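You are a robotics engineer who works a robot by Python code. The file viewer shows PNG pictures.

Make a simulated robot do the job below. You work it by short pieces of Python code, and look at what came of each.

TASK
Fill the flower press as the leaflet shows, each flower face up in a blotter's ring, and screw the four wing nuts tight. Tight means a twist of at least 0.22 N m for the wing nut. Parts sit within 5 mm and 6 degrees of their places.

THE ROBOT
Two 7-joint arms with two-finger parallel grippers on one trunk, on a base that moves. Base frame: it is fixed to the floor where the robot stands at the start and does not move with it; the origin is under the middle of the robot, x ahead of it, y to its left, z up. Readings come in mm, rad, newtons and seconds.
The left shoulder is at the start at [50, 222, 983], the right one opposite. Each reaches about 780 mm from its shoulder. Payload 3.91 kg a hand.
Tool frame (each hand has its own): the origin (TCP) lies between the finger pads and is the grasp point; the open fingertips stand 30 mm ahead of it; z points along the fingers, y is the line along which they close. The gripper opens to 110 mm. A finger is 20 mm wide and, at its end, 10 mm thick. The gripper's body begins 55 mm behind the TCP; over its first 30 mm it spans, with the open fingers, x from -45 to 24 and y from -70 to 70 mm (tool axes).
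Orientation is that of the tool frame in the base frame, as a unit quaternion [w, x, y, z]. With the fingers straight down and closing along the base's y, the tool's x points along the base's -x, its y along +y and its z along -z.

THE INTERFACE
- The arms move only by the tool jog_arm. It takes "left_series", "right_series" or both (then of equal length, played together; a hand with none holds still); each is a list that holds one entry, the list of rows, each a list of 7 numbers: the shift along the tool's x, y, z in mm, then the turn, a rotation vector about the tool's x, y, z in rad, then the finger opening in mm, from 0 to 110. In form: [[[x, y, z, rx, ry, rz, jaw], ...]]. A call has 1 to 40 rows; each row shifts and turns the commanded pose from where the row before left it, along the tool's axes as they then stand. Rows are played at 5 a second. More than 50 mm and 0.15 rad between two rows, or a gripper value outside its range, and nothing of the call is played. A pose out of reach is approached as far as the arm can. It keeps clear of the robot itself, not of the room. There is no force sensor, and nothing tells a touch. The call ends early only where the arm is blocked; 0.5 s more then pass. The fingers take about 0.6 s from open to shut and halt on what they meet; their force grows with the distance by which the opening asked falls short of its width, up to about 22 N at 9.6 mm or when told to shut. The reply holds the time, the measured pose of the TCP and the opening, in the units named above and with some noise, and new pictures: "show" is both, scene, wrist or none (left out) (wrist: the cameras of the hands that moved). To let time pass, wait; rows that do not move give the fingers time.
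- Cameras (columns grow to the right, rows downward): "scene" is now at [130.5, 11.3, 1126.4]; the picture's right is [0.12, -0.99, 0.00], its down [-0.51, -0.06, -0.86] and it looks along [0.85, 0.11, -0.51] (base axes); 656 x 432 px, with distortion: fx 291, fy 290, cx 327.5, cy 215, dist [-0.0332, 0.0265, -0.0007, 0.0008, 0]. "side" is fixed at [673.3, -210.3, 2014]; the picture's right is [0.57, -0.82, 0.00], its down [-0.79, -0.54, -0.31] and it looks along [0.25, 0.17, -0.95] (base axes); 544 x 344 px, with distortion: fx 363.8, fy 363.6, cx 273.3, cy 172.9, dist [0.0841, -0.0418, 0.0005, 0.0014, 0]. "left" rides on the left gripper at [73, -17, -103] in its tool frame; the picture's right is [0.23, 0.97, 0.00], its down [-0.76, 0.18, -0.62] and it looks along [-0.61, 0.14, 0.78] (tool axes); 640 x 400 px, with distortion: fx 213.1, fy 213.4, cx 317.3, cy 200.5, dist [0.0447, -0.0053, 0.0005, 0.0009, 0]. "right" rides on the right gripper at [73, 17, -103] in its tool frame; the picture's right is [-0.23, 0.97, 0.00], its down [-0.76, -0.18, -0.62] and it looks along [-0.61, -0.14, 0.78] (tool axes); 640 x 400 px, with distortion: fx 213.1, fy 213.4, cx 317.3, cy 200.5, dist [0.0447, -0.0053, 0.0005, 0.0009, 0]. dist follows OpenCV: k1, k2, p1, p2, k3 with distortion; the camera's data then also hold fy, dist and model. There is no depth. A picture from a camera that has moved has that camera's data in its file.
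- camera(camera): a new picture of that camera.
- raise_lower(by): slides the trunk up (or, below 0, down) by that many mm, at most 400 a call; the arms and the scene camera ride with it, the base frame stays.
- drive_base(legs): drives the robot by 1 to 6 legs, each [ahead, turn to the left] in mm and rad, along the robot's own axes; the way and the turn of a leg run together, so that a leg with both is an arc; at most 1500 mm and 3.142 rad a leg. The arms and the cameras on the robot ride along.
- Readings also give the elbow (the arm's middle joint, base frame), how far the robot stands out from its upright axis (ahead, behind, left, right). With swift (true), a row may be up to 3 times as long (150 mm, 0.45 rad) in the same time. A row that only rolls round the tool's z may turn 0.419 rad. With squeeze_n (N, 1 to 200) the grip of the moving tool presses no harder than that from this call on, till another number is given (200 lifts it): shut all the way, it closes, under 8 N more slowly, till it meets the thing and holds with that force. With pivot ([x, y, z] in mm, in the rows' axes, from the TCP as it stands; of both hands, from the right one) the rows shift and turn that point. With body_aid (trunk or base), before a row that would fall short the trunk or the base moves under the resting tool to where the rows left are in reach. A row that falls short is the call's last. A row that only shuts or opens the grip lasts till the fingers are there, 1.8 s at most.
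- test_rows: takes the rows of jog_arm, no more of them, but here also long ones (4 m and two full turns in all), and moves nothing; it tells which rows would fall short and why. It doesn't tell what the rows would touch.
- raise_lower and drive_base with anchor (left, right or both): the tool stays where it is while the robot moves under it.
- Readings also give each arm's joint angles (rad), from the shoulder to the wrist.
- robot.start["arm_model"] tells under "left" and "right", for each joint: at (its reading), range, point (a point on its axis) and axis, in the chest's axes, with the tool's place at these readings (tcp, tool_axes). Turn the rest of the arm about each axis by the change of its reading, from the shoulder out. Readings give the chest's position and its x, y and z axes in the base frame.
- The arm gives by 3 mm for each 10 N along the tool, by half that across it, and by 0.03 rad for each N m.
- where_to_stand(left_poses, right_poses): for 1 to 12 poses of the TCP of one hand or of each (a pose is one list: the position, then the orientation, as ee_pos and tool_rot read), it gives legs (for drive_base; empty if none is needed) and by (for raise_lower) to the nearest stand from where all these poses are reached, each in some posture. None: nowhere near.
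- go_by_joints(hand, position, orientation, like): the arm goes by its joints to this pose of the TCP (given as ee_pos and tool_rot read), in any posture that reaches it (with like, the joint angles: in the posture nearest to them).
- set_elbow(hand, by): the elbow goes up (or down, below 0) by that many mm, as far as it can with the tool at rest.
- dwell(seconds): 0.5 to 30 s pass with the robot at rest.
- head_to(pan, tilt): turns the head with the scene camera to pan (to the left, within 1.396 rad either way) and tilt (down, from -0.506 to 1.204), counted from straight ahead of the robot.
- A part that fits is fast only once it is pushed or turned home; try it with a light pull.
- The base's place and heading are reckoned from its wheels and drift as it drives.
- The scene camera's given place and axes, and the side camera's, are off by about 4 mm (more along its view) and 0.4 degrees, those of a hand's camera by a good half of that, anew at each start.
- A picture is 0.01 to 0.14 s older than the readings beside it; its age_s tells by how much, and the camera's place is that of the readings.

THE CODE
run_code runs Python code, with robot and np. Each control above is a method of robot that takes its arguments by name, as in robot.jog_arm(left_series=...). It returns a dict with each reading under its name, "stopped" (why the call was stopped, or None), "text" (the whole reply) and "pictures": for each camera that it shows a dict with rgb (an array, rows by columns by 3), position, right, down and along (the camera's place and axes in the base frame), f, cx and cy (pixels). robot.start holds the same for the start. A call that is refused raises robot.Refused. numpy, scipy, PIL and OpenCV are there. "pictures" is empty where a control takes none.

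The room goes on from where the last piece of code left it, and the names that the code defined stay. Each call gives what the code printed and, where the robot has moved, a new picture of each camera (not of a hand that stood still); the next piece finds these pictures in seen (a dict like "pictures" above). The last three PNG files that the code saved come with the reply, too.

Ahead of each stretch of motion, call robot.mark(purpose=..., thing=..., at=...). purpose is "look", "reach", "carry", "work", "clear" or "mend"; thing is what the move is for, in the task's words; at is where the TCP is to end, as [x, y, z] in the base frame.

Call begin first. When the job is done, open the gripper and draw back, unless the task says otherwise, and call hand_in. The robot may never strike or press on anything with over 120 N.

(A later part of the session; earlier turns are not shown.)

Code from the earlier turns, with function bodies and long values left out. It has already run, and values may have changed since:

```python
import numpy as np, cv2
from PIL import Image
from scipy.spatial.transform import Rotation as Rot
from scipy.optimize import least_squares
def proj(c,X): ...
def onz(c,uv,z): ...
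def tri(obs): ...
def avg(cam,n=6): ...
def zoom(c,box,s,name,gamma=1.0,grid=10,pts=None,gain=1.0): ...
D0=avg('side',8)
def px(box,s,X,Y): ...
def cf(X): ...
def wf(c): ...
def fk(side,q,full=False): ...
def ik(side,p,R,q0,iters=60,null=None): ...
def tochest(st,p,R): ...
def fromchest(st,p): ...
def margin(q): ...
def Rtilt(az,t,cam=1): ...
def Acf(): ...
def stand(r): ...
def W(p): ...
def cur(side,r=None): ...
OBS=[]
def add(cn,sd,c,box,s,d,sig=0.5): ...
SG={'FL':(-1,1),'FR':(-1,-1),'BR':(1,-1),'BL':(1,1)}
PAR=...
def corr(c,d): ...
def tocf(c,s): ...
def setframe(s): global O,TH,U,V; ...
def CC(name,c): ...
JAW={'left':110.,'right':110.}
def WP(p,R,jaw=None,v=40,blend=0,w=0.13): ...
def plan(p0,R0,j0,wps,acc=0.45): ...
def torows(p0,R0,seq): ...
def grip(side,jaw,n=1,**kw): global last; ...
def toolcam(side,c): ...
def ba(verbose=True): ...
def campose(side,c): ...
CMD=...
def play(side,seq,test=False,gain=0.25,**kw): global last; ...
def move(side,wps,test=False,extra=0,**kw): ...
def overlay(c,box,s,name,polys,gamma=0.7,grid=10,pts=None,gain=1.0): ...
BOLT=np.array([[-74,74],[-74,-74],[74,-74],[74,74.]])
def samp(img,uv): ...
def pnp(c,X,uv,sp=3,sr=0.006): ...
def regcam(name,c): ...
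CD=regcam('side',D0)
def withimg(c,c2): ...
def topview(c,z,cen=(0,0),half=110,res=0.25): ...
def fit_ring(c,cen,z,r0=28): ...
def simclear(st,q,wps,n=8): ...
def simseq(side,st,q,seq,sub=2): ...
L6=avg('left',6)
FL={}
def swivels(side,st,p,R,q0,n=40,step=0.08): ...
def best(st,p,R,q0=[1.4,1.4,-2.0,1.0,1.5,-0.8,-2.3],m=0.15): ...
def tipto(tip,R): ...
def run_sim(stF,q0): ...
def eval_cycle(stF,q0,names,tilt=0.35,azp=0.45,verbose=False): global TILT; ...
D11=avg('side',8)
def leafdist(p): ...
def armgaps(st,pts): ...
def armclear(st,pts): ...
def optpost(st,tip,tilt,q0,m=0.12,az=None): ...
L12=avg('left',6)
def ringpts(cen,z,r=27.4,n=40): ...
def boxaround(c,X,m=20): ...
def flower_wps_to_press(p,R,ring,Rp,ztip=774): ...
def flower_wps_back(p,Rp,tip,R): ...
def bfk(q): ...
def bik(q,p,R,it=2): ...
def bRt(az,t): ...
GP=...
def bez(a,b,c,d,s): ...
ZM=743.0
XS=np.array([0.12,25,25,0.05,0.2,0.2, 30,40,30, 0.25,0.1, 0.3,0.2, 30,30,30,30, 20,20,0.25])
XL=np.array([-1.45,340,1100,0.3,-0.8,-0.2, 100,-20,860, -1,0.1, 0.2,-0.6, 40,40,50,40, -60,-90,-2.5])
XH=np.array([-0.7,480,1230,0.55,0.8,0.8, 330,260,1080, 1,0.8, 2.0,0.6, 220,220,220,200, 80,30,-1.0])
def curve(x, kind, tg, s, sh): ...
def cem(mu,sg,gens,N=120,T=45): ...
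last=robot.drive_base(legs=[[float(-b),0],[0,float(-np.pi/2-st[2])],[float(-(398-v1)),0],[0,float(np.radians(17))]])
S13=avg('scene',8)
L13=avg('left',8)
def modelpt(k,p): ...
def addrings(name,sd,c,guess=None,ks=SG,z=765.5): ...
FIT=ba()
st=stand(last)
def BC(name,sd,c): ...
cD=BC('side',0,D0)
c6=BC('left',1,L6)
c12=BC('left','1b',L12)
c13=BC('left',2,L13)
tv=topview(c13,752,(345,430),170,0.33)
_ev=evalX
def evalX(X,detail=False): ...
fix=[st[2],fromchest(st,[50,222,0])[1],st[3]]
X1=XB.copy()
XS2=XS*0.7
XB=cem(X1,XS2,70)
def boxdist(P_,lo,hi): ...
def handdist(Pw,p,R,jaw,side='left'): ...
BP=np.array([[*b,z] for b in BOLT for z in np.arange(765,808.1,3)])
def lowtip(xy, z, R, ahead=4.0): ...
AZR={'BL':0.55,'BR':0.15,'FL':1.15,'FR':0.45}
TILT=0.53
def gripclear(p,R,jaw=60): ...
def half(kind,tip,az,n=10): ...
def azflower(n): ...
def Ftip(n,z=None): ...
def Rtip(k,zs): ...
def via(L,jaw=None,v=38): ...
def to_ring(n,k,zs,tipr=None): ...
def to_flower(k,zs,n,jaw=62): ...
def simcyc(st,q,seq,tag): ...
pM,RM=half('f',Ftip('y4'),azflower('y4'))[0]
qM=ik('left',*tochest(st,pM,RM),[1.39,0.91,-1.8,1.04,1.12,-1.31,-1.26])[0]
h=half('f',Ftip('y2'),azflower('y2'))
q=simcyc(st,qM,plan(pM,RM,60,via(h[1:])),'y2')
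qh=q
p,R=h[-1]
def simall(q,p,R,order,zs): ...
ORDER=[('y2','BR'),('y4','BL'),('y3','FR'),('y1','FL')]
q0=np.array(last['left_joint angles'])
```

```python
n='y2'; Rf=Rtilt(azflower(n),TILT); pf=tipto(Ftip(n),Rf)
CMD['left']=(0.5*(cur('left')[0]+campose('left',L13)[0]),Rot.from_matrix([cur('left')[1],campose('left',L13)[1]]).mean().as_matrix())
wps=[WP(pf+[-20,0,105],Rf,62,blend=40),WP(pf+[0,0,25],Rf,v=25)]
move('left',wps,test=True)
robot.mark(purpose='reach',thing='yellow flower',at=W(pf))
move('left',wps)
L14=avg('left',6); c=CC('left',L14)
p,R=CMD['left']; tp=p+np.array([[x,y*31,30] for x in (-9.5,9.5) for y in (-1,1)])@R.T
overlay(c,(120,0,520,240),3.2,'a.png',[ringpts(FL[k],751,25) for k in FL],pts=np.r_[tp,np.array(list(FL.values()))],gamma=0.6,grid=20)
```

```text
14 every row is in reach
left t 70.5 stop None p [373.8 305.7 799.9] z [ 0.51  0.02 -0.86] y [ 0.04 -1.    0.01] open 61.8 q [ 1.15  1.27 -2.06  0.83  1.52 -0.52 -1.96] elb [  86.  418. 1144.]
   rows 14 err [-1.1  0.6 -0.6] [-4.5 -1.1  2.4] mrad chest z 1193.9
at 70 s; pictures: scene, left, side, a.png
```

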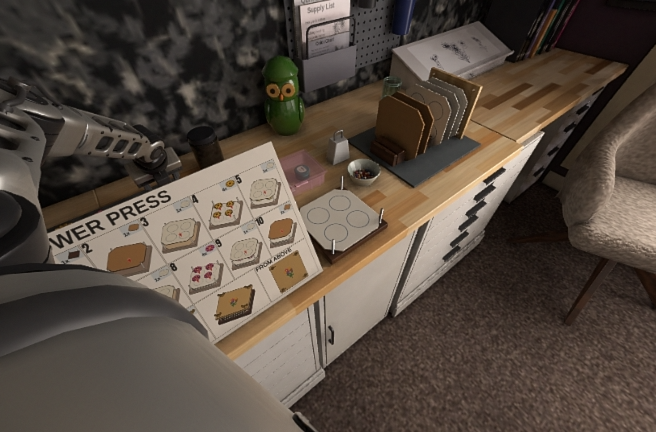

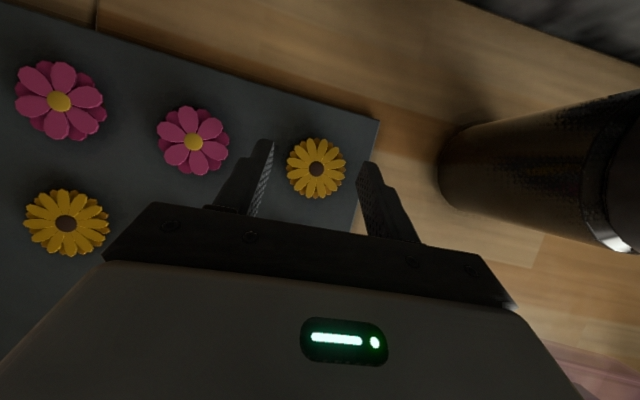

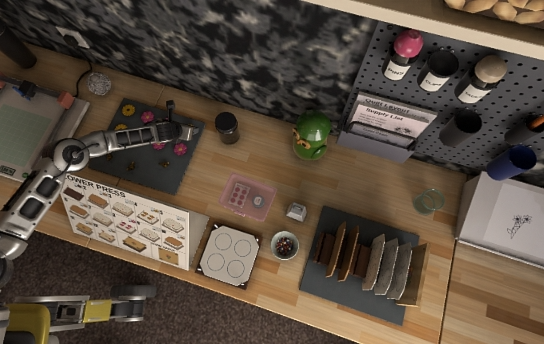

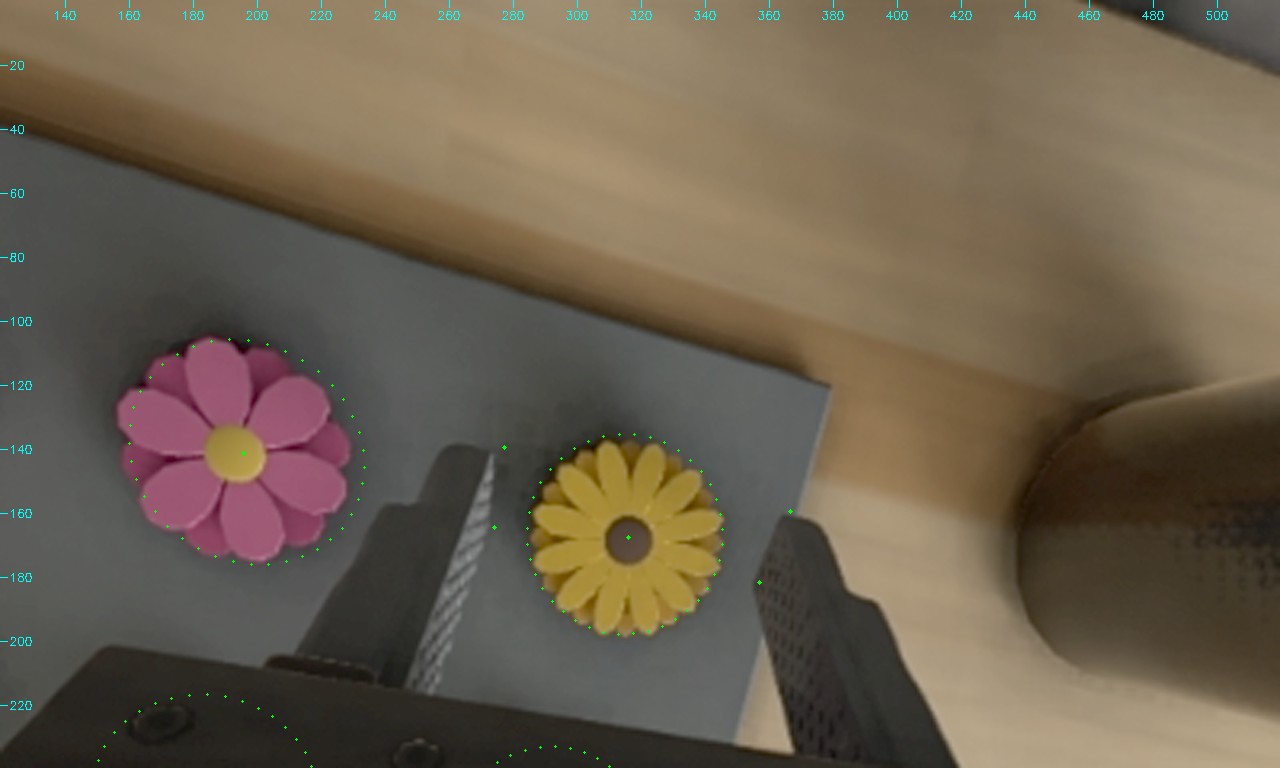

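```python
def heart(c,X,kind,r=9):
    # centre of a flower's heart in the picture, by colour
    q=proj(c,X)[0]; rp=np.linalg.norm(proj(c,np.array(X)+[r,0,0])[0]-q); rp=max(rp,np.linalg.norm(proj(c,np.array(X)+[0,r,0])[0]-q))
    img=c['rgb'].astype(float)+1; f=(img[...,1]-img[...,2])/img.sum(2) if kind=='p' else -(img[...,1]-img[...,2])
    yy,xx=np.mgrid[:img.shape[0],:img.shape[1]]
    for it in range(4):
        m=(xx-q[0])**2+(yy-q[1])**2<(rp*(1.5 if it==0 else 1.1))**2; v=f[m]; lo,hi=np.percentile(v,[25,95]); w=np.clip((v-lo)/(hi-lo)*3-1,0,1)
        q=np.array([(xx[m]*w).sum(),(yy[m]*w).sum()])/w.sum()
    return q
def handcam(side,c,pose=None):
    p,R=pose or CMD[side]; t=corr(toolcam(side,c),FIT[side]); c2=dict(c); c2['position']=p+R@t['position']
    for k in ['right','down','along']: c2[k]=R@t[k]
    return c2
c=CC('left',L14)
for n in ['p1','p2','y2','y4']:
    q=heart(c,FL[n],n[0]); print(n,q,proj(c,FL[n])[0]); OBS.append(('left',2,L14,'F'+n,q,0.4))
PAR['Mbr']=(np.array([436.4,262.3,743]),[10,10,5])
add('side',0,D0,(85,90),9,dict(Mbr=(1082,295)));add('left',1,L6,(410,0),6.5,dict(Mbr=(1218,628)));add('left','1b',L12,(310,0),5,dict(Mbr=(953,612)));add('left',2,L13,(160,15),6,dict(Mbr=(1059,110)));add('left',2,L14,(120,0),3.2,dict(Mbr=(831,385)))
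add('left','tool',toolcam('left',L14),(120,0),3.2,{('f',1,-1,62):(492,454),('f',1,1,62):(782,516),('f',-1,1,62):(754,587)},0.7)
F2=ba(False)
for k in ['left','st2','press','fing','Mbr','Fy2','Fp2','Fp1','Fy4']: print(k,np.round(F2[k],4).tolist())
print(CMD['left'][0],campose('left',L14)[0])
```

```text
p1 [ 58.51 100.96] [ 62.55 101.45]
p2 [192.96 141.27] [195.46 141.32]
y2 [315.97 168.43] [315.78 167.31]
y4 [ 65.59 223.14] [ 70.62 221.12]
left [-0.3885, 1.1441, -0.6113, -0.0075, 0.0025, -0.0025]
st2 [691.8221, -34.1127, 0.2519]
press [74.033, 88.3689, 758.6827, 807.7109]
fing [9.4458, 29.4526, 0.517]
Mbr [436.4746, 261.7342, 743.5689]
Fy2 [385.1918, 305.2994, 755.8929]
Fp2 [382.3793, 395.1723, 755.929]
Fp1 [386.1407, 473.865, 755.784]
Fy4 [307.0524, 464.3526, 755.7417]
[374.7  305.25 800.34] [373.72 306.49 798.24]
at 70 s; pictures: none, as the robot has not moved
```

```python
FIT=F2
def reframe(s):
    old={k:(wf(v[0]),Acf()@v[1]) for k,v in CMD.items()}; setframe(s)
    for k,v in old.items(): CMD[k]=(cf(v[0]),Acf().T@v[1])
reframe(FIT['st2']); st=stand(last); ZM=743.6; ZB=758.8; ZT=807.8
for n in FL: FL[n]=FIT['F'+n].copy(); FL[n][2]=755.8
bp=np.array([[*b,z] for b in BOLT for z in (ZB,ZT)])
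def lowtip(xy,z,R,ahead=3.0):
    d=R[:,2]*[1,1,0]; d=d/max(np.linalg.norm(d),1e-9)
    return np.array([xy[0],xy[1],z])-ahead*d+9.5*R[:,0]
n='y2'; Rf=Rtilt(azflower(n),TILT); pf=tipto(Ftip(n),Rf)
move('left',[WP(pf,Rf,v=10)])
L15=avg('left',4)
grip('left',0,n=3,squeeze_n=4)
L16=avg('left',4)
a=zoom(L15,(250,110,390,230),4.5,'a.png',0.6); b=zoom(L16,(250,110,390,230),4.5,'a.png',0.6); Image.fromarray(np.hstack([a,b])).save('a.png')
```

```text
left t 71.4 stop None p [375.2 307.5 779.1] z [ 0.51  0.02 -0.86] y [ 0.04 -1.    0.  ] open 61.4 q [ 1.04  1.2  -2.03  0.71  1.63 -0.48 -2.03] elb [  81.  406. 1123.]
   rows 3 err [-0.1  2.6  3. ] [-1.3 -2.   6.3] mrad chest z 1195.1
left t 73.3 stop None p [375.2 307.3 779.1] z [ 0.51  0.02 -0.86] y [ 0.04 -1.    0.  ] open 45.4 q [ 1.04  1.2  -2.03  0.72  1.61 -0.48 -2.01] elb [  78.  406. 1127.]
at 73 s; pictures: scene, left, side, a.png
```

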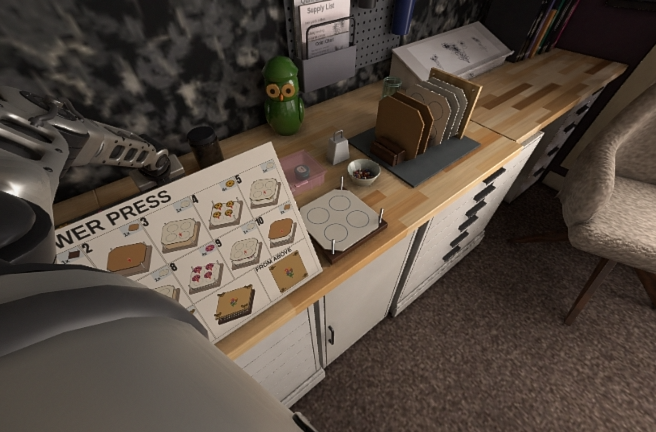

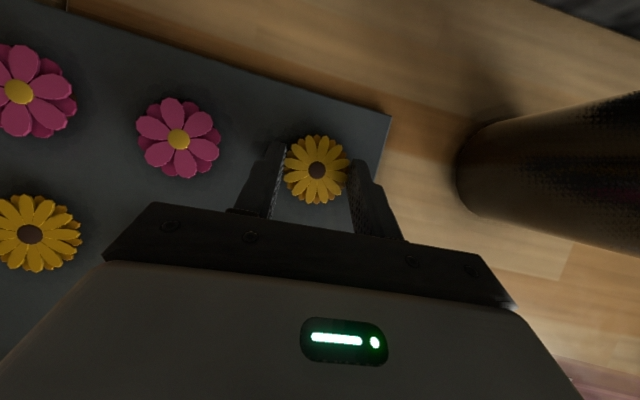

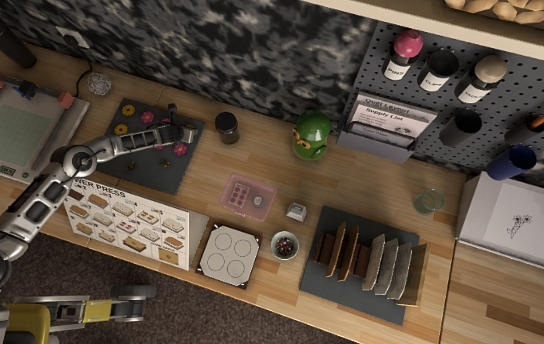

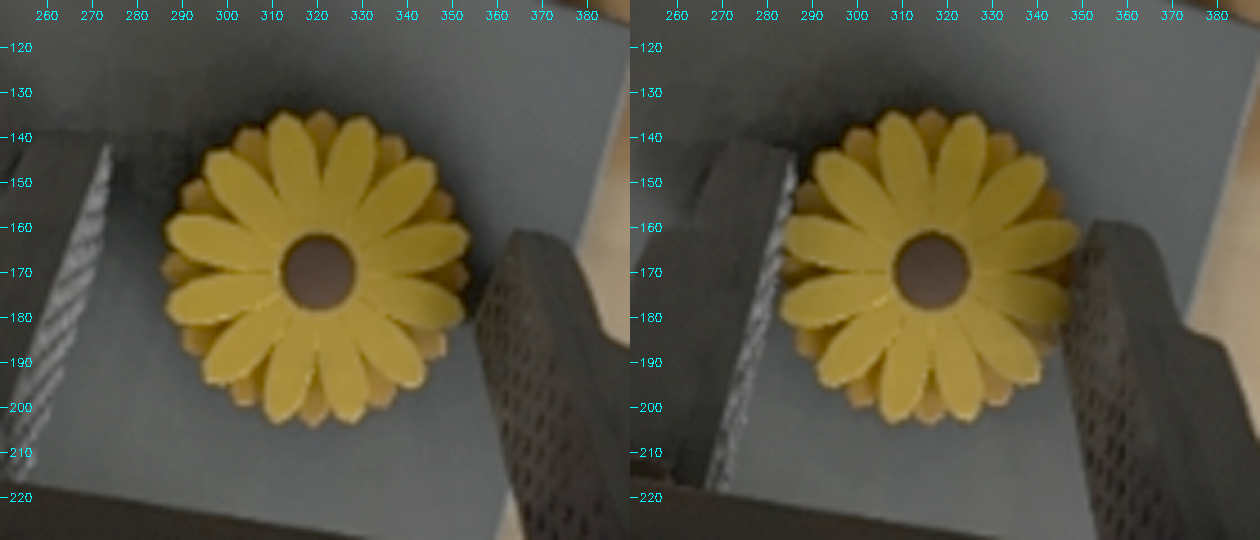

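```python
S16=avg('scene',6);D16=avg('side',6)
def diffimg(a,b,box,s,name):
    A=zoom(a,box,s,name,0.7);B_=zoom(b,box,s,name,0.7); d=np.clip(128+2*(B_.astype(int)-A*(B_.mean()/A.mean())),0,255).astype(np.uint8); Image.fromarray(np.hstack([B_,d])).save(name)
diffimg(S13,S16,(0,70,330,350),2.2,'a.png'); diffimg(D11,D16,(0,90,230,290),3.2,'b.png')
print(campose('left',L15)[0],campose('left',L16)[0],last['left_joint angles'],last['chest position'],last['chest axes'])
tcp,Rt,pts,ax=fk('left',last['left_joint angles'],True); print(fromchest(st,tcp),armgaps(st,pts).round())
c=handcam('left',L15); 
X=np.array([FL['p2'],FL['y2'],FL['y4'],FIT['Mbr']]); uv=np.array([heart(c,FL[n],n[0]) for n in ('p2','y2','y4')]+[[389.5,115]])
g=pnp(c,X,uv,5,0.004); print('camera by vision minus by command',g['position']-c['position'],proj(g,X)-uv)
c=handcam('left',L14,(np.array([374.7,305.25,800.34]),CMD['left'][1])); uv=np.array([heart(c,FL[n],n[0]) for n in ('p2','y2','y4')]+[px((120,0),3.2,831,385)])
g=pnp(c,X,uv,5,0.004); print('hover',g['position']-c['position'],CMD['left'][0])
```

```text
[374.09 307.23 778.69] [373.83 307.37 778.37] [1.044, 1.201, -2.03, 0.717, 1.614, -0.475, -2.011] [168.1, 247.6, 1195.0] [[0.5311, -0.8473, 0.0003], [0.8473, 0.5311, 0.0007], [-0.0008, -0.0001, 1.0]]
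[376.93 305.2  778.65] [270. 243. 216. 190. 164. 140. 117.  97.  80.  68.  62.  62.  54.  55.  62.  73.  85. 101. 120. 140. 157. 181.]
camera by vision minus by command [-1.45  1.74  0.75] [[-0.05  0.19]
 [-0.84 -0.37]
 [ 0.1   0.02]
 [ 0.74  0.13]]
hover [-1.11  1.03 -3.05] [375.21 305.58 776.84]
at 73 s; pictures: a.png, b.png
```

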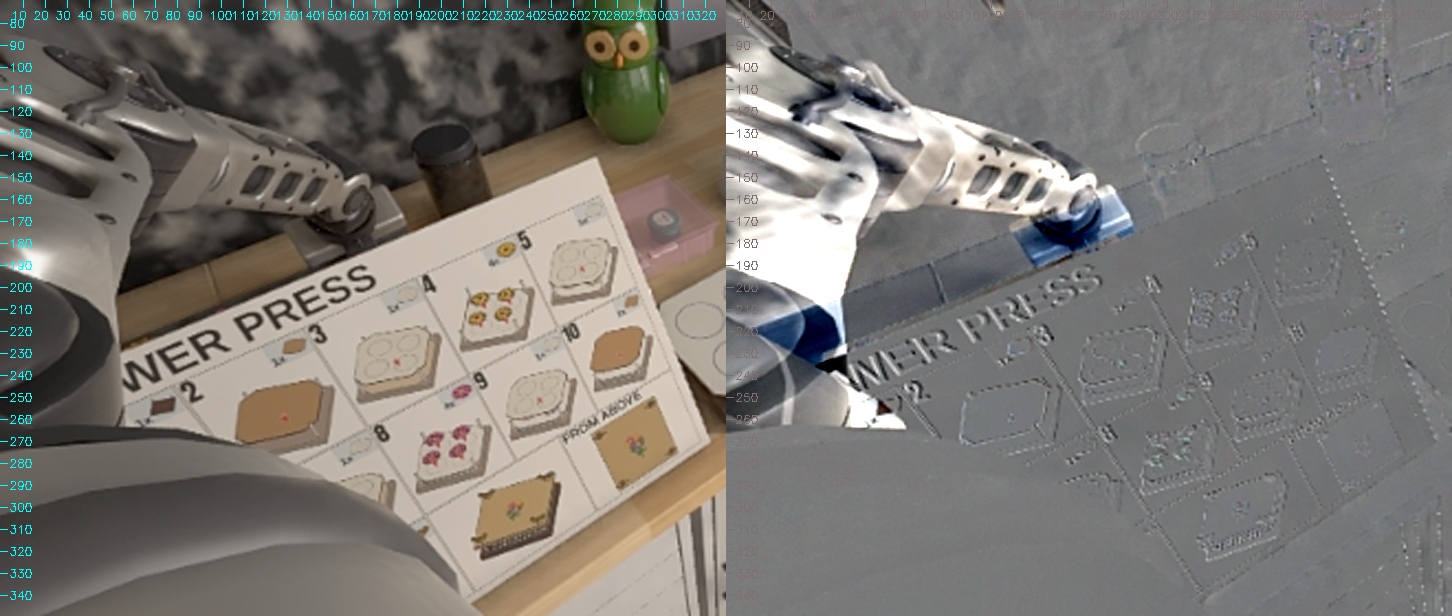

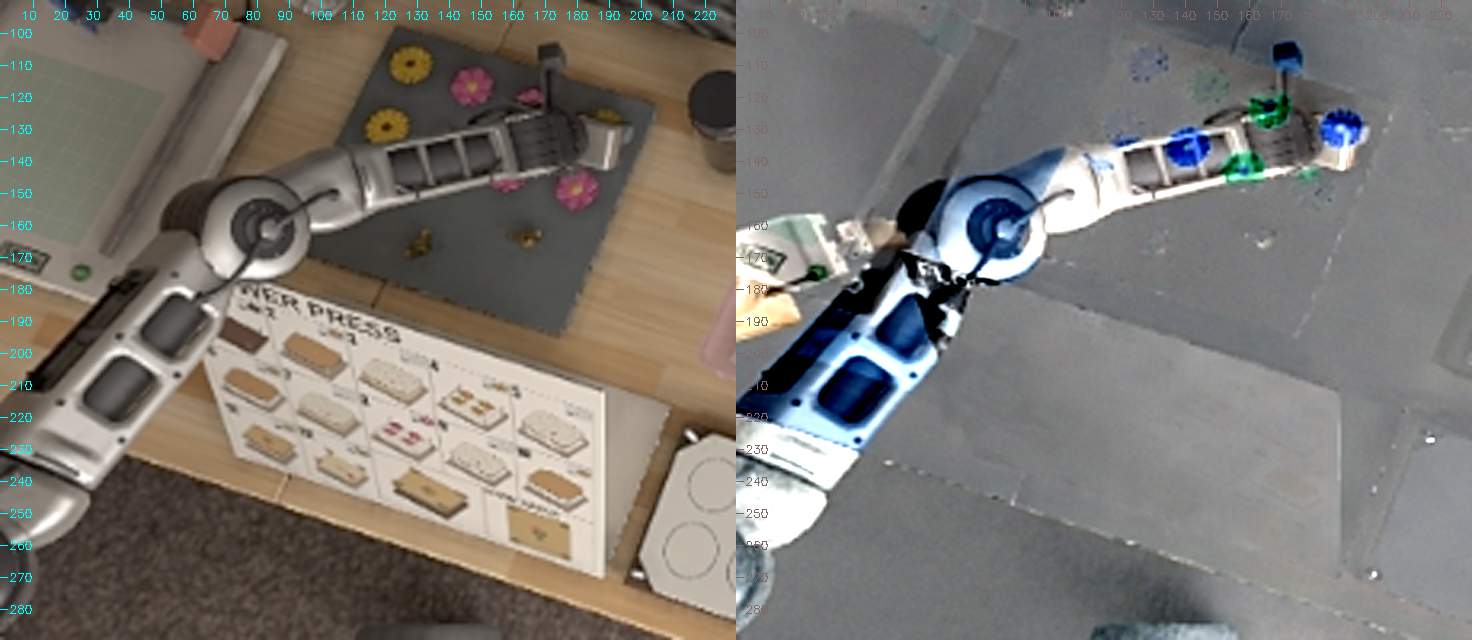

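```python
ZM=747.0; STACK=764.5
CMD['left']=(CMD['left'][0]+[-0.8,0.3,-2.2],CMD['left'][1])
def Ftip(n,z=None): return lowtip(FL[n][:2],ZM+1.6 if z is None else z,Rtilt(azflower(n),TILT))
def Rtip(k,zs): return lowtip(np.array(SG[k])*35.,zs+2.0,Rtilt(AZR[k],TILT))
def checked(side,wps,tag='',mingap=25,**kw):
    seq=plan(*CMD[side],JAW[side],wps); o=simseq('left',st,last['left_joint angles'],seq,1)
    simcyc(st,last['left_joint angles'],seq,tag)
    assert max(k[1] for k in o)<2 and min(armclear(st,k[2]) for k in o)>mingap
    tr=robot.test_rows(left_series=[torows(*CMD[side],seq)[:40]])['text']; assert 'every row' in tr,tr
    return play(side,seq,**kw)
def carry(n,k,hov=18):
    Rr=Rtilt(AZR[k],TILT); pr_=tipto(Rtip(k,STACK),Rr)
    robot.mark(purpose='carry',thing=('yellow' if n[0]=='y' else 'pink')+' flower to its ring',at=W(pr_))
    checked('left',to_ring(n,k,STACK)+[WP(pr_+[0,0,hov],Rr,v=15)],k)
carry('y2','BR')
L17=avg('left',5); c=handcam('left',L17)
overlay(c,(130,40,500,260),3.4,'a.png',[ringpts(np.array(g)*35.,STACK) for g in SG.values()],pts=bp,gamma=0.7,grid=20)
print(campose('left',L17)[0],CMD['left'][0])
```

```text
BR   rows 22 err 0.0 armgap 51/82 hand 51 bolt 30 margin 0.51 dq 0.15 [ 1.33  0.43 -1.96  0.97  1.16 -1.31 -0.97] [ -26.  197. 1121.]
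left t 78.1 stop None p [ 25.9 -34.7 816. ] z [ 0.5   0.07 -0.86] y [ 0.15 -0.99 -0.  ] open 45.4 q [ 1.33  0.43 -1.94  0.97  1.16 -1.32 -0.98] elb [ -26.  200. 1120.]
   rows 22 err [0.8 1.7 0.8] [-0.   3.3 -1.3] mrad chest z 1193.7
[ 25.45 -34.79 816.1 ] [ 25.34 -36.05 815.39]
at 78 s; pictures: scene, left, side, a.png
```

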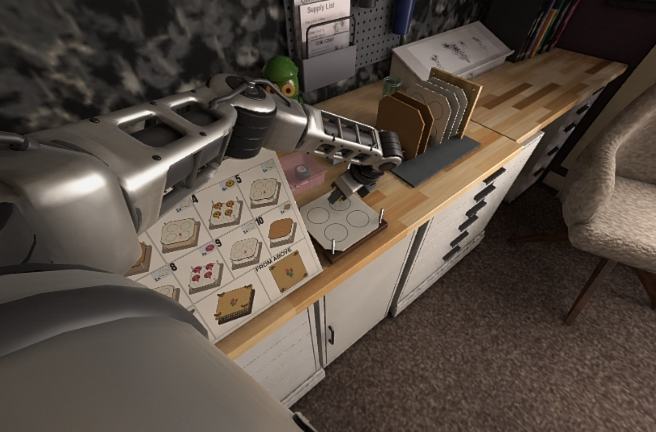

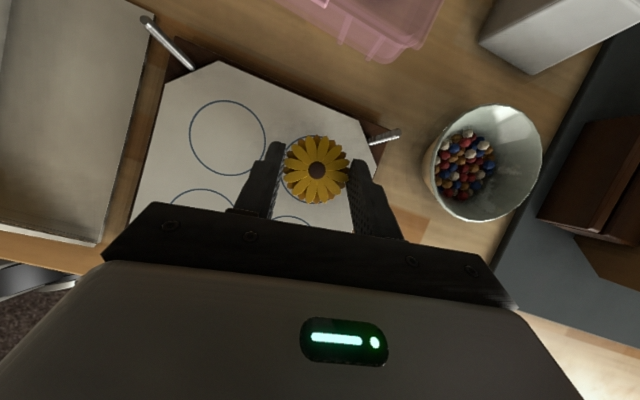

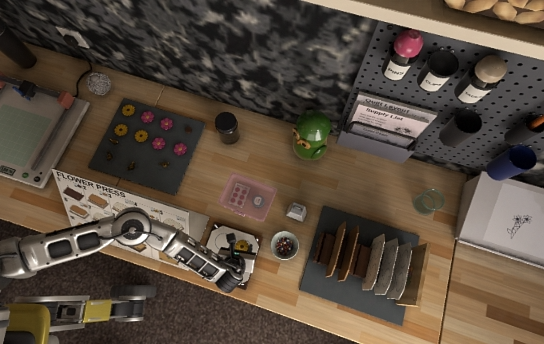

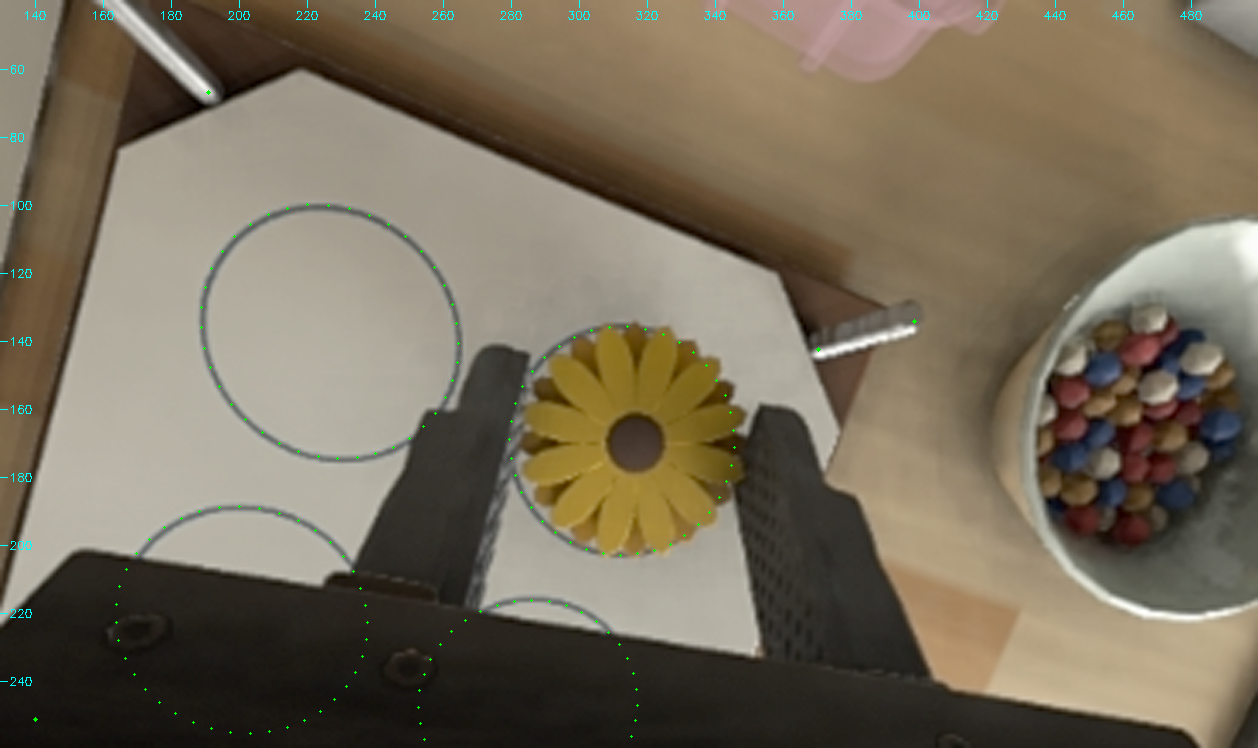

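```python
def ringcam(c,z,rings=SG,cen=(-0.1,-0.1)):
    # refine a hand camera on the printed rings
    for rg in (5,2.5):
        pts=[]
        for g in rings.values():
            ce=np.array(g)*35.+cen
            for t in np.linspace(0,2*np.pi,40,endpoint=False):
                rr=np.arange(27.4-rg,27.4+rg,0.15); X=np.c_[ce[0]+rr*np.cos(t),ce[1]+rr*np.sin(t),np.full(len(rr),z)]; uv=proj(c,X)
                if uv.min()<2 or uv[:,0].max()>637 or uv[:,1].max()>397: continue
                col=samp(c['rgb'],uv); pr=col.mean(1); e=np.r_[col[:2],col[-2:]]; bg=e.mean()
                if bg<70 or np.ptp(e.mean(1))>0.12*bg or np.ptp(e,axis=1).max()>0.2*bg or pr.min()>0.85*bg: continue
                w=np.clip(bg-pr-0.4*(bg-pr.min()),0,None); pts.append((ce,(uv*w[:,None]).sum(0)/w.sum()))
        ce=np.array([p[0] for p in pts]); uv=np.array([p[1] for p in pts]); sg=np.array([2,2,2,.003,.003,.003])
        s=least_squares(lambda y:np.r_[(np.linalg.norm(onz(corr(c,y*sg),uv,z)[:,:2]-ce,axis=1)-27.4)/0.25,y],np.zeros(6),loss='cauchy')
        c=corr(c,s.x*sg)
    return c,len(pts)
def measure_drop(n,k,pickgap,Limg,cen=(-0.1,-0.1)):
    c0=handcam('left',Limg); c,npts=ringcam(c0,STACK,cen=cen); p,R=CMD['left']; dz=(c['position']-c0['position'])
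    corner=(p+R@[-9.5,0,29.5])[2]+dz[2]; zh=corner-pickgap+8.8
    X=onz(c,heart(c,[*(np.array(SG[k])*35.),zh],n[0]),zh); d=np.r_[np.array(SG[k])*35.+cen-X[:2],STACK+0.8-(corner-pickgap)]
    print('ring pts',npts,'cam shift',dz.round(1),'heart',X.round(1),'move',d.round(1)); return d
def drop_and_next(n,k,d,nxt,hov=22):
    p,R=CMD['left']
    move('left',[WP(p+[d[0],d[1],d[2]*0.4],R,v=8,blend=3),WP(p+d,R,v=6)],gain=0.1)
    robot.mark(purpose='clear',thing='flower in its ring',at=W(p+d+[0,0,50]))
    grip('left',57,n=2)
    if nxt:
        Rf=Rtilt(azflower(nxt),TILT); pf=tipto(Ftip(nxt),Rf)
        robot.mark(purpose='reach',thing=('yellow' if nxt[0]=='y' else 'pink')+' flower',at=W(pf))
        w=to_flower(k,STACK,nxt,60); checked('left',[WP(p+d+[0,0,20],R,v=12,blend=1e-3)]+w,nxt)
d=measure_drop('y2','BR',0,L17)
drop_and_next('y2','BR',d,'y4')
def measure_pick(n,Limg):
    c=handcam('left',Limg); ks=[m for m in ONMAT if (lambda q:20<q[0]<620 and 20<q[1]<185)(proj(c,FL[m])[0])]
    X=np.array([FL[m] for m in ks]); uv=np.array([heart(c,FL[m],m[0]) for m in ks]); g=pnp(c,X,uv,1.5,0.003); dz=g['position']-c['position']
    Y=onz(g,heart(g,FL[n],n[0]),FL[n][2]); d=np.r_[Y[:2]-FL[n][:2]-dz[:2],-dz[2]]
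    print(ks,'cam shift',dz.round(1),'res',np.abs(proj(g,X)-uv).max().round(1),'aim shift',d.round(1)); return d
ONMAT=[m for m in FL if m!='y2']
L18=avg('left',5); dp=measure_pick('y4',L18)
S18=avg('scene',5); D18=avg('side',6); CS2=regcam('scene',S13)
overlay(withimg(CS2,S18),(275,163,393,271),8,'a.png',[ringpts(np.array(g)*35.,STACK) for g in SG.values()],pts=[[35,-35,STACK+8.8]])
```

```text
ring pts 49 cam shift [0.  0.3 1. ] heart [ 35.6 -34.3 794.9] move [ -0.7  -0.8 -20.8]
left t 79.2 stop None p [ 23.2 -34.8 796.8] z [ 0.5   0.07 -0.86] y [ 0.15 -0.99  0.  ] open 45.4 q [ 1.28  0.39 -1.94  0.9   1.15 -1.28 -0.99] elb [ -36.  199. 1108.]
   rows 4 err [-1.4  2.1  2.2] [-0.5  2.5  0.9] mrad chest z 1193.8
left t 80.0 stop None p [ 22.9 -35.1 796.7] z [ 0.5   0.07 -0.86] y [ 0.15 -0.99 -0.  ] open 56.2 q [ 1.28  0.39 -1.94  0.9   1.14 -1.28 -0.99] elb [ -36.  198. 1108.]
y4   rows 23 err 0.0 armgap 50/65 hand 51 bolt 17 margin 0.28 dq 0.12 [ 1.36  1.75 -2.28  1.41  0.94 -0.61 -1.32] [  61.  548. 1189.]
left t 85.0 stop None p [298.6 462.3 806.2] z [ 0.48  0.16 -0.86] y [ 0.31 -0.95 -0.  ] open 59.6 q [ 1.32  1.74 -2.25  1.41  0.94 -0.61 -1.31] elb [  63.  546. 1190.]
   rows 23 err [1.  1.  1.9] [ 2.5 -2.7 -1.8] mrad chest z 1195.2
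['y3', 'y4', 'p1', 'p2'] cam shift [-0.3 -0.1  0.1] res 0.6 aim shift [ 0.4  0.1 -0.1]
at 85 s; pictures: scene, left, side, a.png
```

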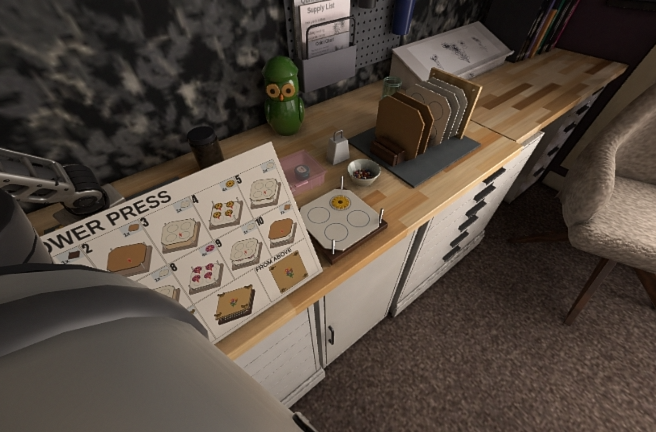

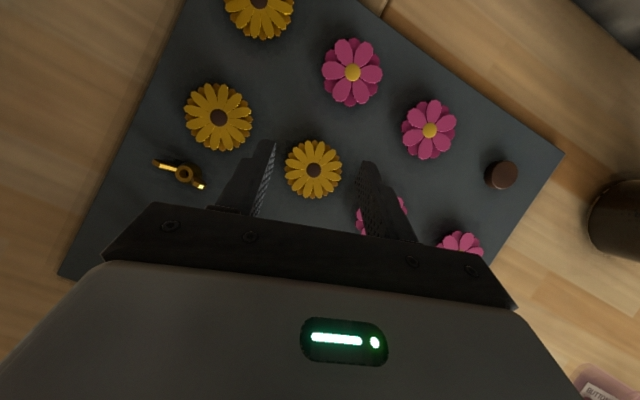

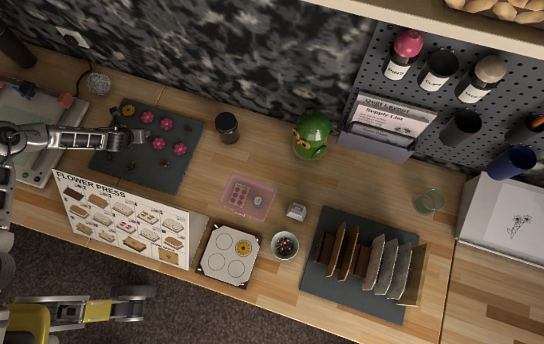

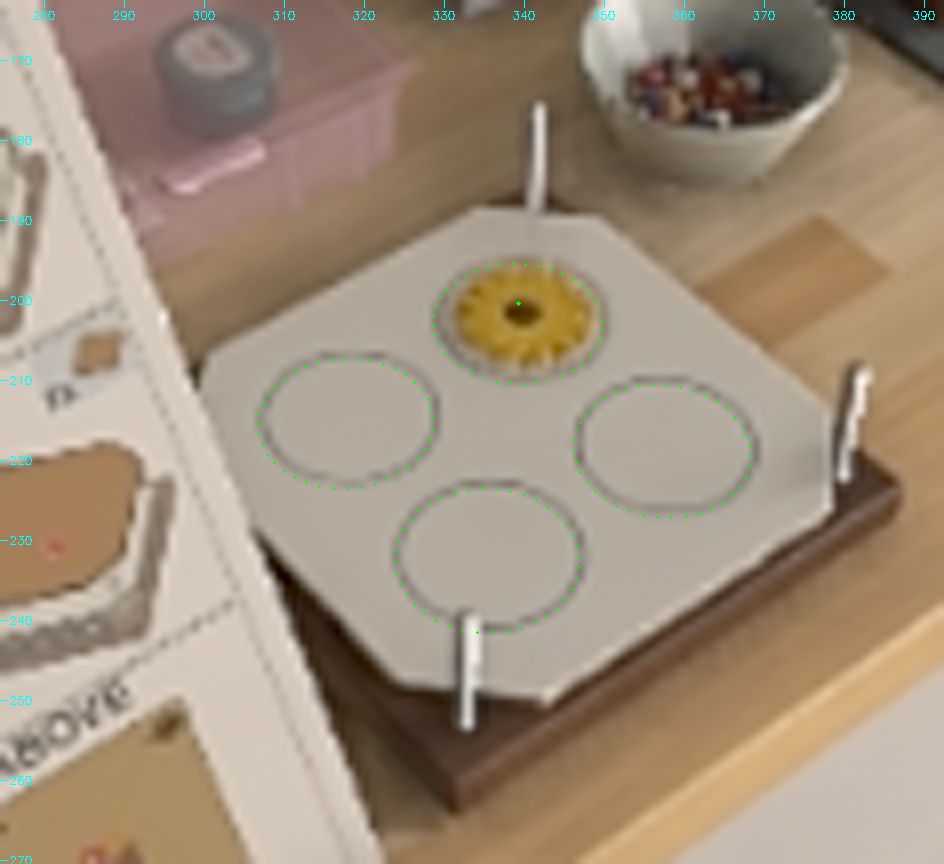

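```python
c=handcam('left',L18)
zoom(L18,(465,140,540,210),12,'a.png',0.55)
zoom(L18,(140,145,220,205),12,'b.png',0.55)
cs=withimg(CS2,S18); cd=withimg(CD,D18)
a=heart(cs,[35,-35,STACK+5],'y'); b=heart(cd,[35,-35,STACK+5],'y',r=11); print(a,b,tri([(cs,a),(cd,b)]))
```

```text
[339.59 201.55] [242.87 247.71] (array([ 35.18, -36.55, 768.08]), [array([0.1, 0. ]), array([-0. , -0.1])])
at 85 s; pictures: a.png, b.png
```

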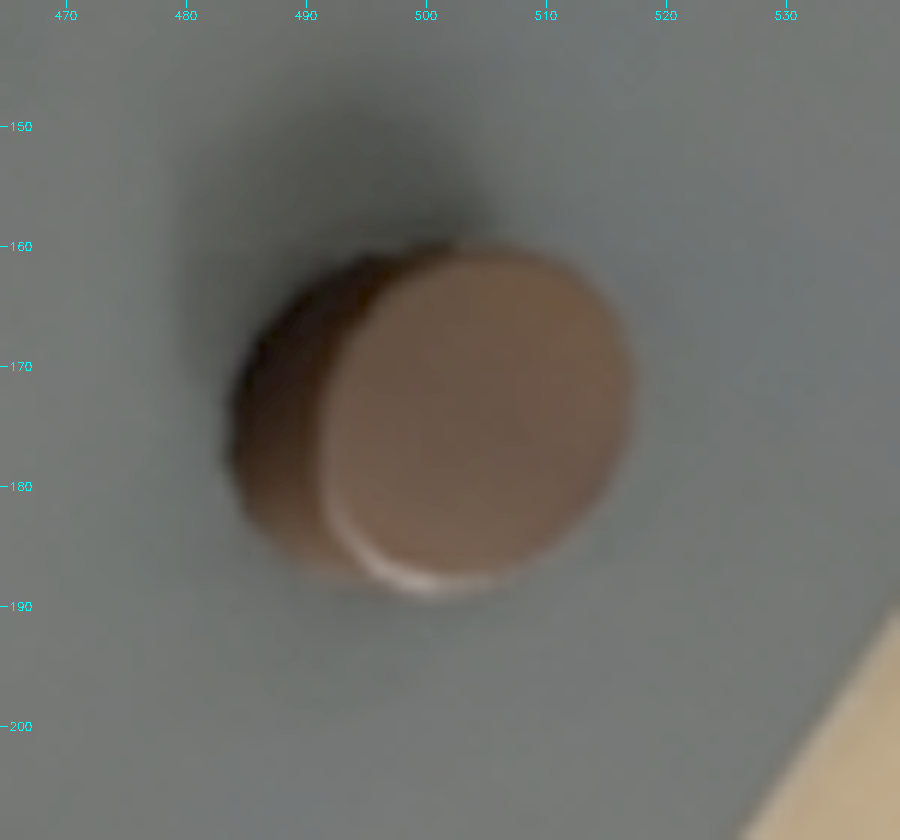

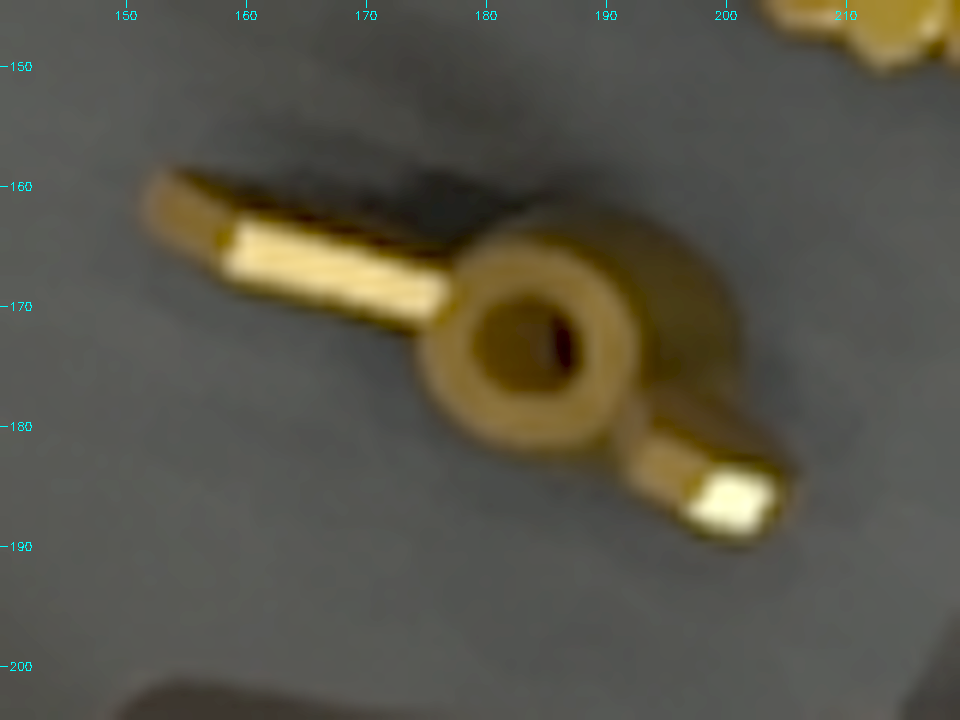

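```python
ZM=743.8; ZF=751.8
def lowtip(xy,z,R,ahead=2.5):
    d=R[:,2]*[1,1,0]; d=d/max(np.linalg.norm(d),1e-9)
    return np.array([xy[0],xy[1],z])-ahead*d+9.5*R[:,0]
def Ftip(n,z=None): return lowtip(FL[n][:2],747.8 if z is None else z,Rtilt(azflower(n),TILT))
def pick(n,dp):
    Rf=Rtilt(azflower(n),TILT); pf=tipto(Ftip(n),Rf)+dp
    checked('left',[WP(pf,Rf,v=10)],'down',gain=0.1)
    grip('left',0,n=1,squeeze_n=4); ONMAT.remove(n)
    L=avg('left',3); c=handcam('left',L)
    ks=[m for m in ONMAT if (lambda q:20<q[0]<620 and 20<q[1]<185)(proj(c,FL[m])[0])]
    z=np.mean([cur('left')[0][2],campose('left',L)[0][2]]); gap=ZF-(z+(Rf@[-9.5,0,29.5])[2]); print('flower bottom over finger corner',round(gap,1))
    assert 42<last['left_opening']<50,last['left_opening']
    return gap
def measure_drop(n,k,gap,Limg,cen=(-0.1,-0.1)):
    c0=handcam('left',Limg); c,npts=ringcam(c0,STACK,cen=cen); p,R=CMD['left']; dz=(c['position']-c0['position'])
    corner=(p+R@[-9.5,0,29.5])[2]+dz[2]; zh=corner+gap+4
    X=onz(c,heart(c,[*(np.array(SG[k])*35.),zh],n[0]),zh); d=np.r_[np.array(SG[k])*35.+cen-X[:2],STACK+0.8-corner]
    print('ring pts',npts,'cam shift',dz.round(1),'heart',X.round(1),'move',d.round(1)); return d
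gap=pick('y4',dp)
carry('y4','BL')
L19=avg('left',5); d=measure_drop('y4','BL',gap,L19)
overlay(handcam('left',L19),(130,20,500,260),3.2,'a.png',[ringpts(np.array(g)*35.,STACK) for g in SG.values()],pts=bp,gamma=0.7,grid=20)
```

```text
down rows 3 err 0.0 armgap 60/60 hand 152 bolt 326 margin 0.20 dq 0.05 [ 1.29  1.64 -2.36  1.33  0.94 -0.51 -1.18] [  72.  521. 1182.]
left t 86.5 stop None p [298.7 459.5 778.9] z [ 0.49  0.15 -0.86] y [ 0.3  -0.95  0.  ] open 59.6 q [ 1.27  1.63 -2.34  1.33  0.93 -0.51 -1.18] elb [  70.  521. 1182.]
   rows 3 err [ 0.3 -2.1  0.5] [ 1.2 -4.7 -4.3] mrad chest z 1195.2
left t 87.9 stop None p [298.8 459.9 778.9] z [ 0.48  0.16 -0.86] y [ 0.31 -0.95 -0.  ] open 45.9 q [ 1.27  1.63 -2.34  1.33  0.93 -0.51 -1.18] elb [  70.  521. 1182.]
flower bottom over finger corner 2.8
BL   rows 24 err 0.0 armgap 50/63 hand 29 bolt 36 margin 0.26 dq 0.13 [ 1.31  0.56 -1.89  1.14  1.21 -1.48 -0.6 ] [   4.  225. 1120.]
left t 93.1 stop None p [ 27.1  30.4 816. ] z [ 0.43  0.26 -0.86] y [ 0.52 -0.85  0.  ] open 45.9 q [ 1.23  0.58 -1.74  1.14  1.1  -1.56 -0.64] elb [   2.  233. 1105.]
   rows 24 err [0.2 0.4 0.8] [ 0.9 -3.3 -3.8] mrad chest z 1192.5
ring pts 8 cam shift [-0.6  1.6  0.7] heart [ 35.2  37.2 792.7] move [ -0.3  -2.3 -20.6]
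at 93 s; pictures: scene, left, side, a.png
```

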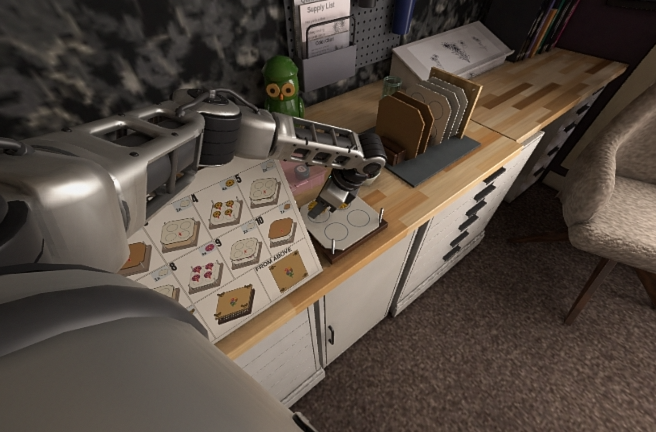

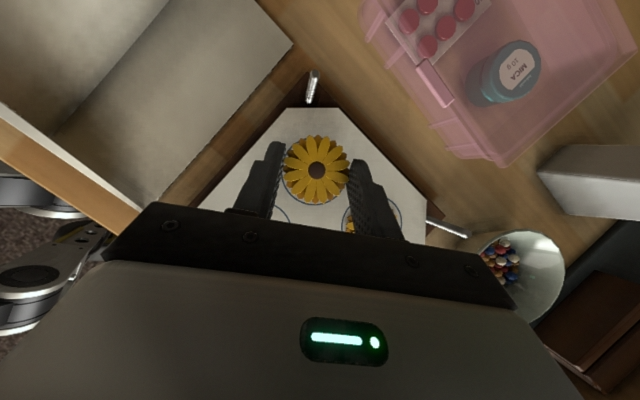

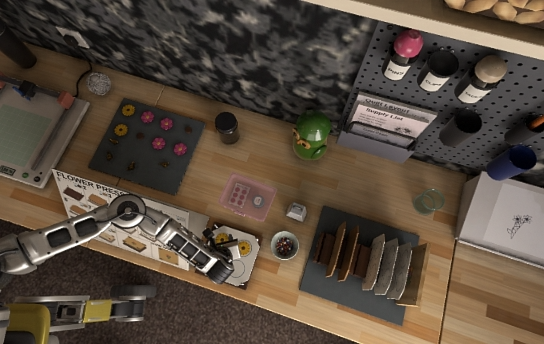

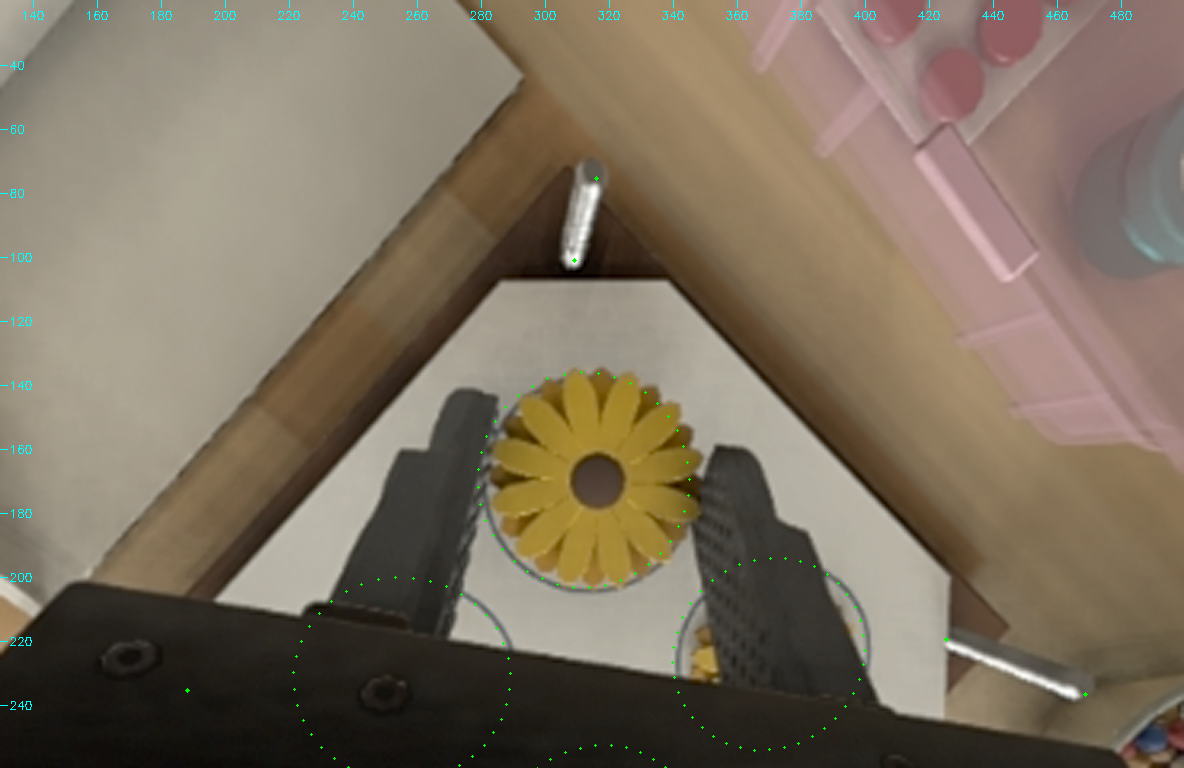

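```python
def gapnow():
    tcp,Rt,pts,ax=fk('left',last['left_joint angles'],True); return round(armclear(st,pts))
d[:2]*=0.8
drop_and_next('y4','BL',d,'y3'); print('gap',gapnow())
dp=measure_pick('y3',avg('left',5))
gap=pick('y3',dp); print('gap',gapnow())
carry('y3','FR')
L20=avg('left',5); d=measure_drop('y3','FR',gap,L20)
overlay(handcam('left',L20),(130,20,500,260),3.2,'a.png',[ringpts(np.array(g)*35.,STACK) for g in SG.values()],pts=bp,gamma=0.7,grid=20)
```

```text
left t 94.2 stop None p [ 27.7  27.8 796.8] z [ 0.43  0.27 -0.86] y [ 0.52 -0.85 -0.  ] open 45.9 q [ 1.2   0.54 -1.74  1.06  1.09 -1.51 -0.66] elb [  -7.  230. 1092.]
   rows 4 err [ 0.9 -0.5  2. ] [ 2.6 -2.2 -2.3] mrad chest z 1192.5
left t 95.0 stop None p [ 27.7  27.6 796.7] z [ 0.44  0.27 -0.86] y [ 0.52 -0.85  0.  ] open 56.9 q [ 1.2   0.54 -1.74  1.06  1.09 -1.52 -0.66] elb [  -4.  228. 1092.]
y3   rows 25 err 0.0 armgap 49/69 hand 31 bolt 28 margin 0.34 dq 0.13 [ 1.12  1.79 -2.23  1.34  1.05 -0.48 -1.25] [  57.  557. 1204.]
left t 100.5 stop None p [299.9 539.4 804.4] z [ 0.45  0.23 -0.86] y [ 0.45 -0.89  0.  ] open 60.1 q [ 1.05  1.78 -2.16  1.34  1.08 -0.48 -1.25] elb [  58.  555. 1207.]
   rows 25 err [ 1.9 -1.4  0.9] [-1.8 -1.5 -0.6] mrad chest z 1190.8
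gap 73
['y3', 'p1', 'y1'] cam shift [-0.5 -0.1  0.5] res 0.8 aim shift [ 0.4  0.2 -0.5]
down rows 3 err 0.0 armgap 63/63 hand 158 bolt 393 margin 0.28 dq 0.06 [ 1.03  1.67 -2.29  1.26  1.04 -0.37 -1.1 ] [  69.  530. 1190.]
left t 101.5 stop None p [297.8 540.7 779.6] z [ 0.45  0.23 -0.86] y [ 0.45 -0.89  0.  ] open 60.1 q [ 1.    1.66 -2.25  1.25  1.06 -0.37 -1.11] elb [  70.  527. 1189.]
   rows 3 err [-0.5 -0.3  1.7] [ 0.2 -1.8  0.5] mrad chest z 1195.9
left t 103.4 stop None p [298.1 540.8 779.5] z [ 0.45  0.23 -0.86] y [ 0.45 -0.89  0.  ] open 46.5 q [ 1.    1.66 -2.25  1.25  1.06 -0.37 -1.11] elb [  70.  527. 1189.]
flower bottom over finger corner 2.9
gap 65
FR   rows 28 err 0.0 armgap 48/94 hand 52 bolt 27 margin 0.35 dq 0.13 [ 1.2   0.27 -1.64  0.83  1.03 -1.58 -0.75] [ -69.  181. 1085.]
left t 109.7 stop None p [-42.  -40.9 815.4] z [ 0.45  0.22 -0.86] y [ 0.43 -0.9  -0.  ] open 46.3 q [ 1.18  0.26 -1.61  0.81  1.   -1.58 -0.77] elb [ -74.  182. 1080.]
   rows 28 err [ 1.5 -1.8  0.2] [-0.1  4.2 -1.6] mrad chest z 1193.4
ring pts 43 cam shift [ 0.3 -0.3 -0.7] heart [-34.1 -36.1 791.3] move [ -1.   1. -19.]
at 110 s; pictures: scene, left, side, a.png
```

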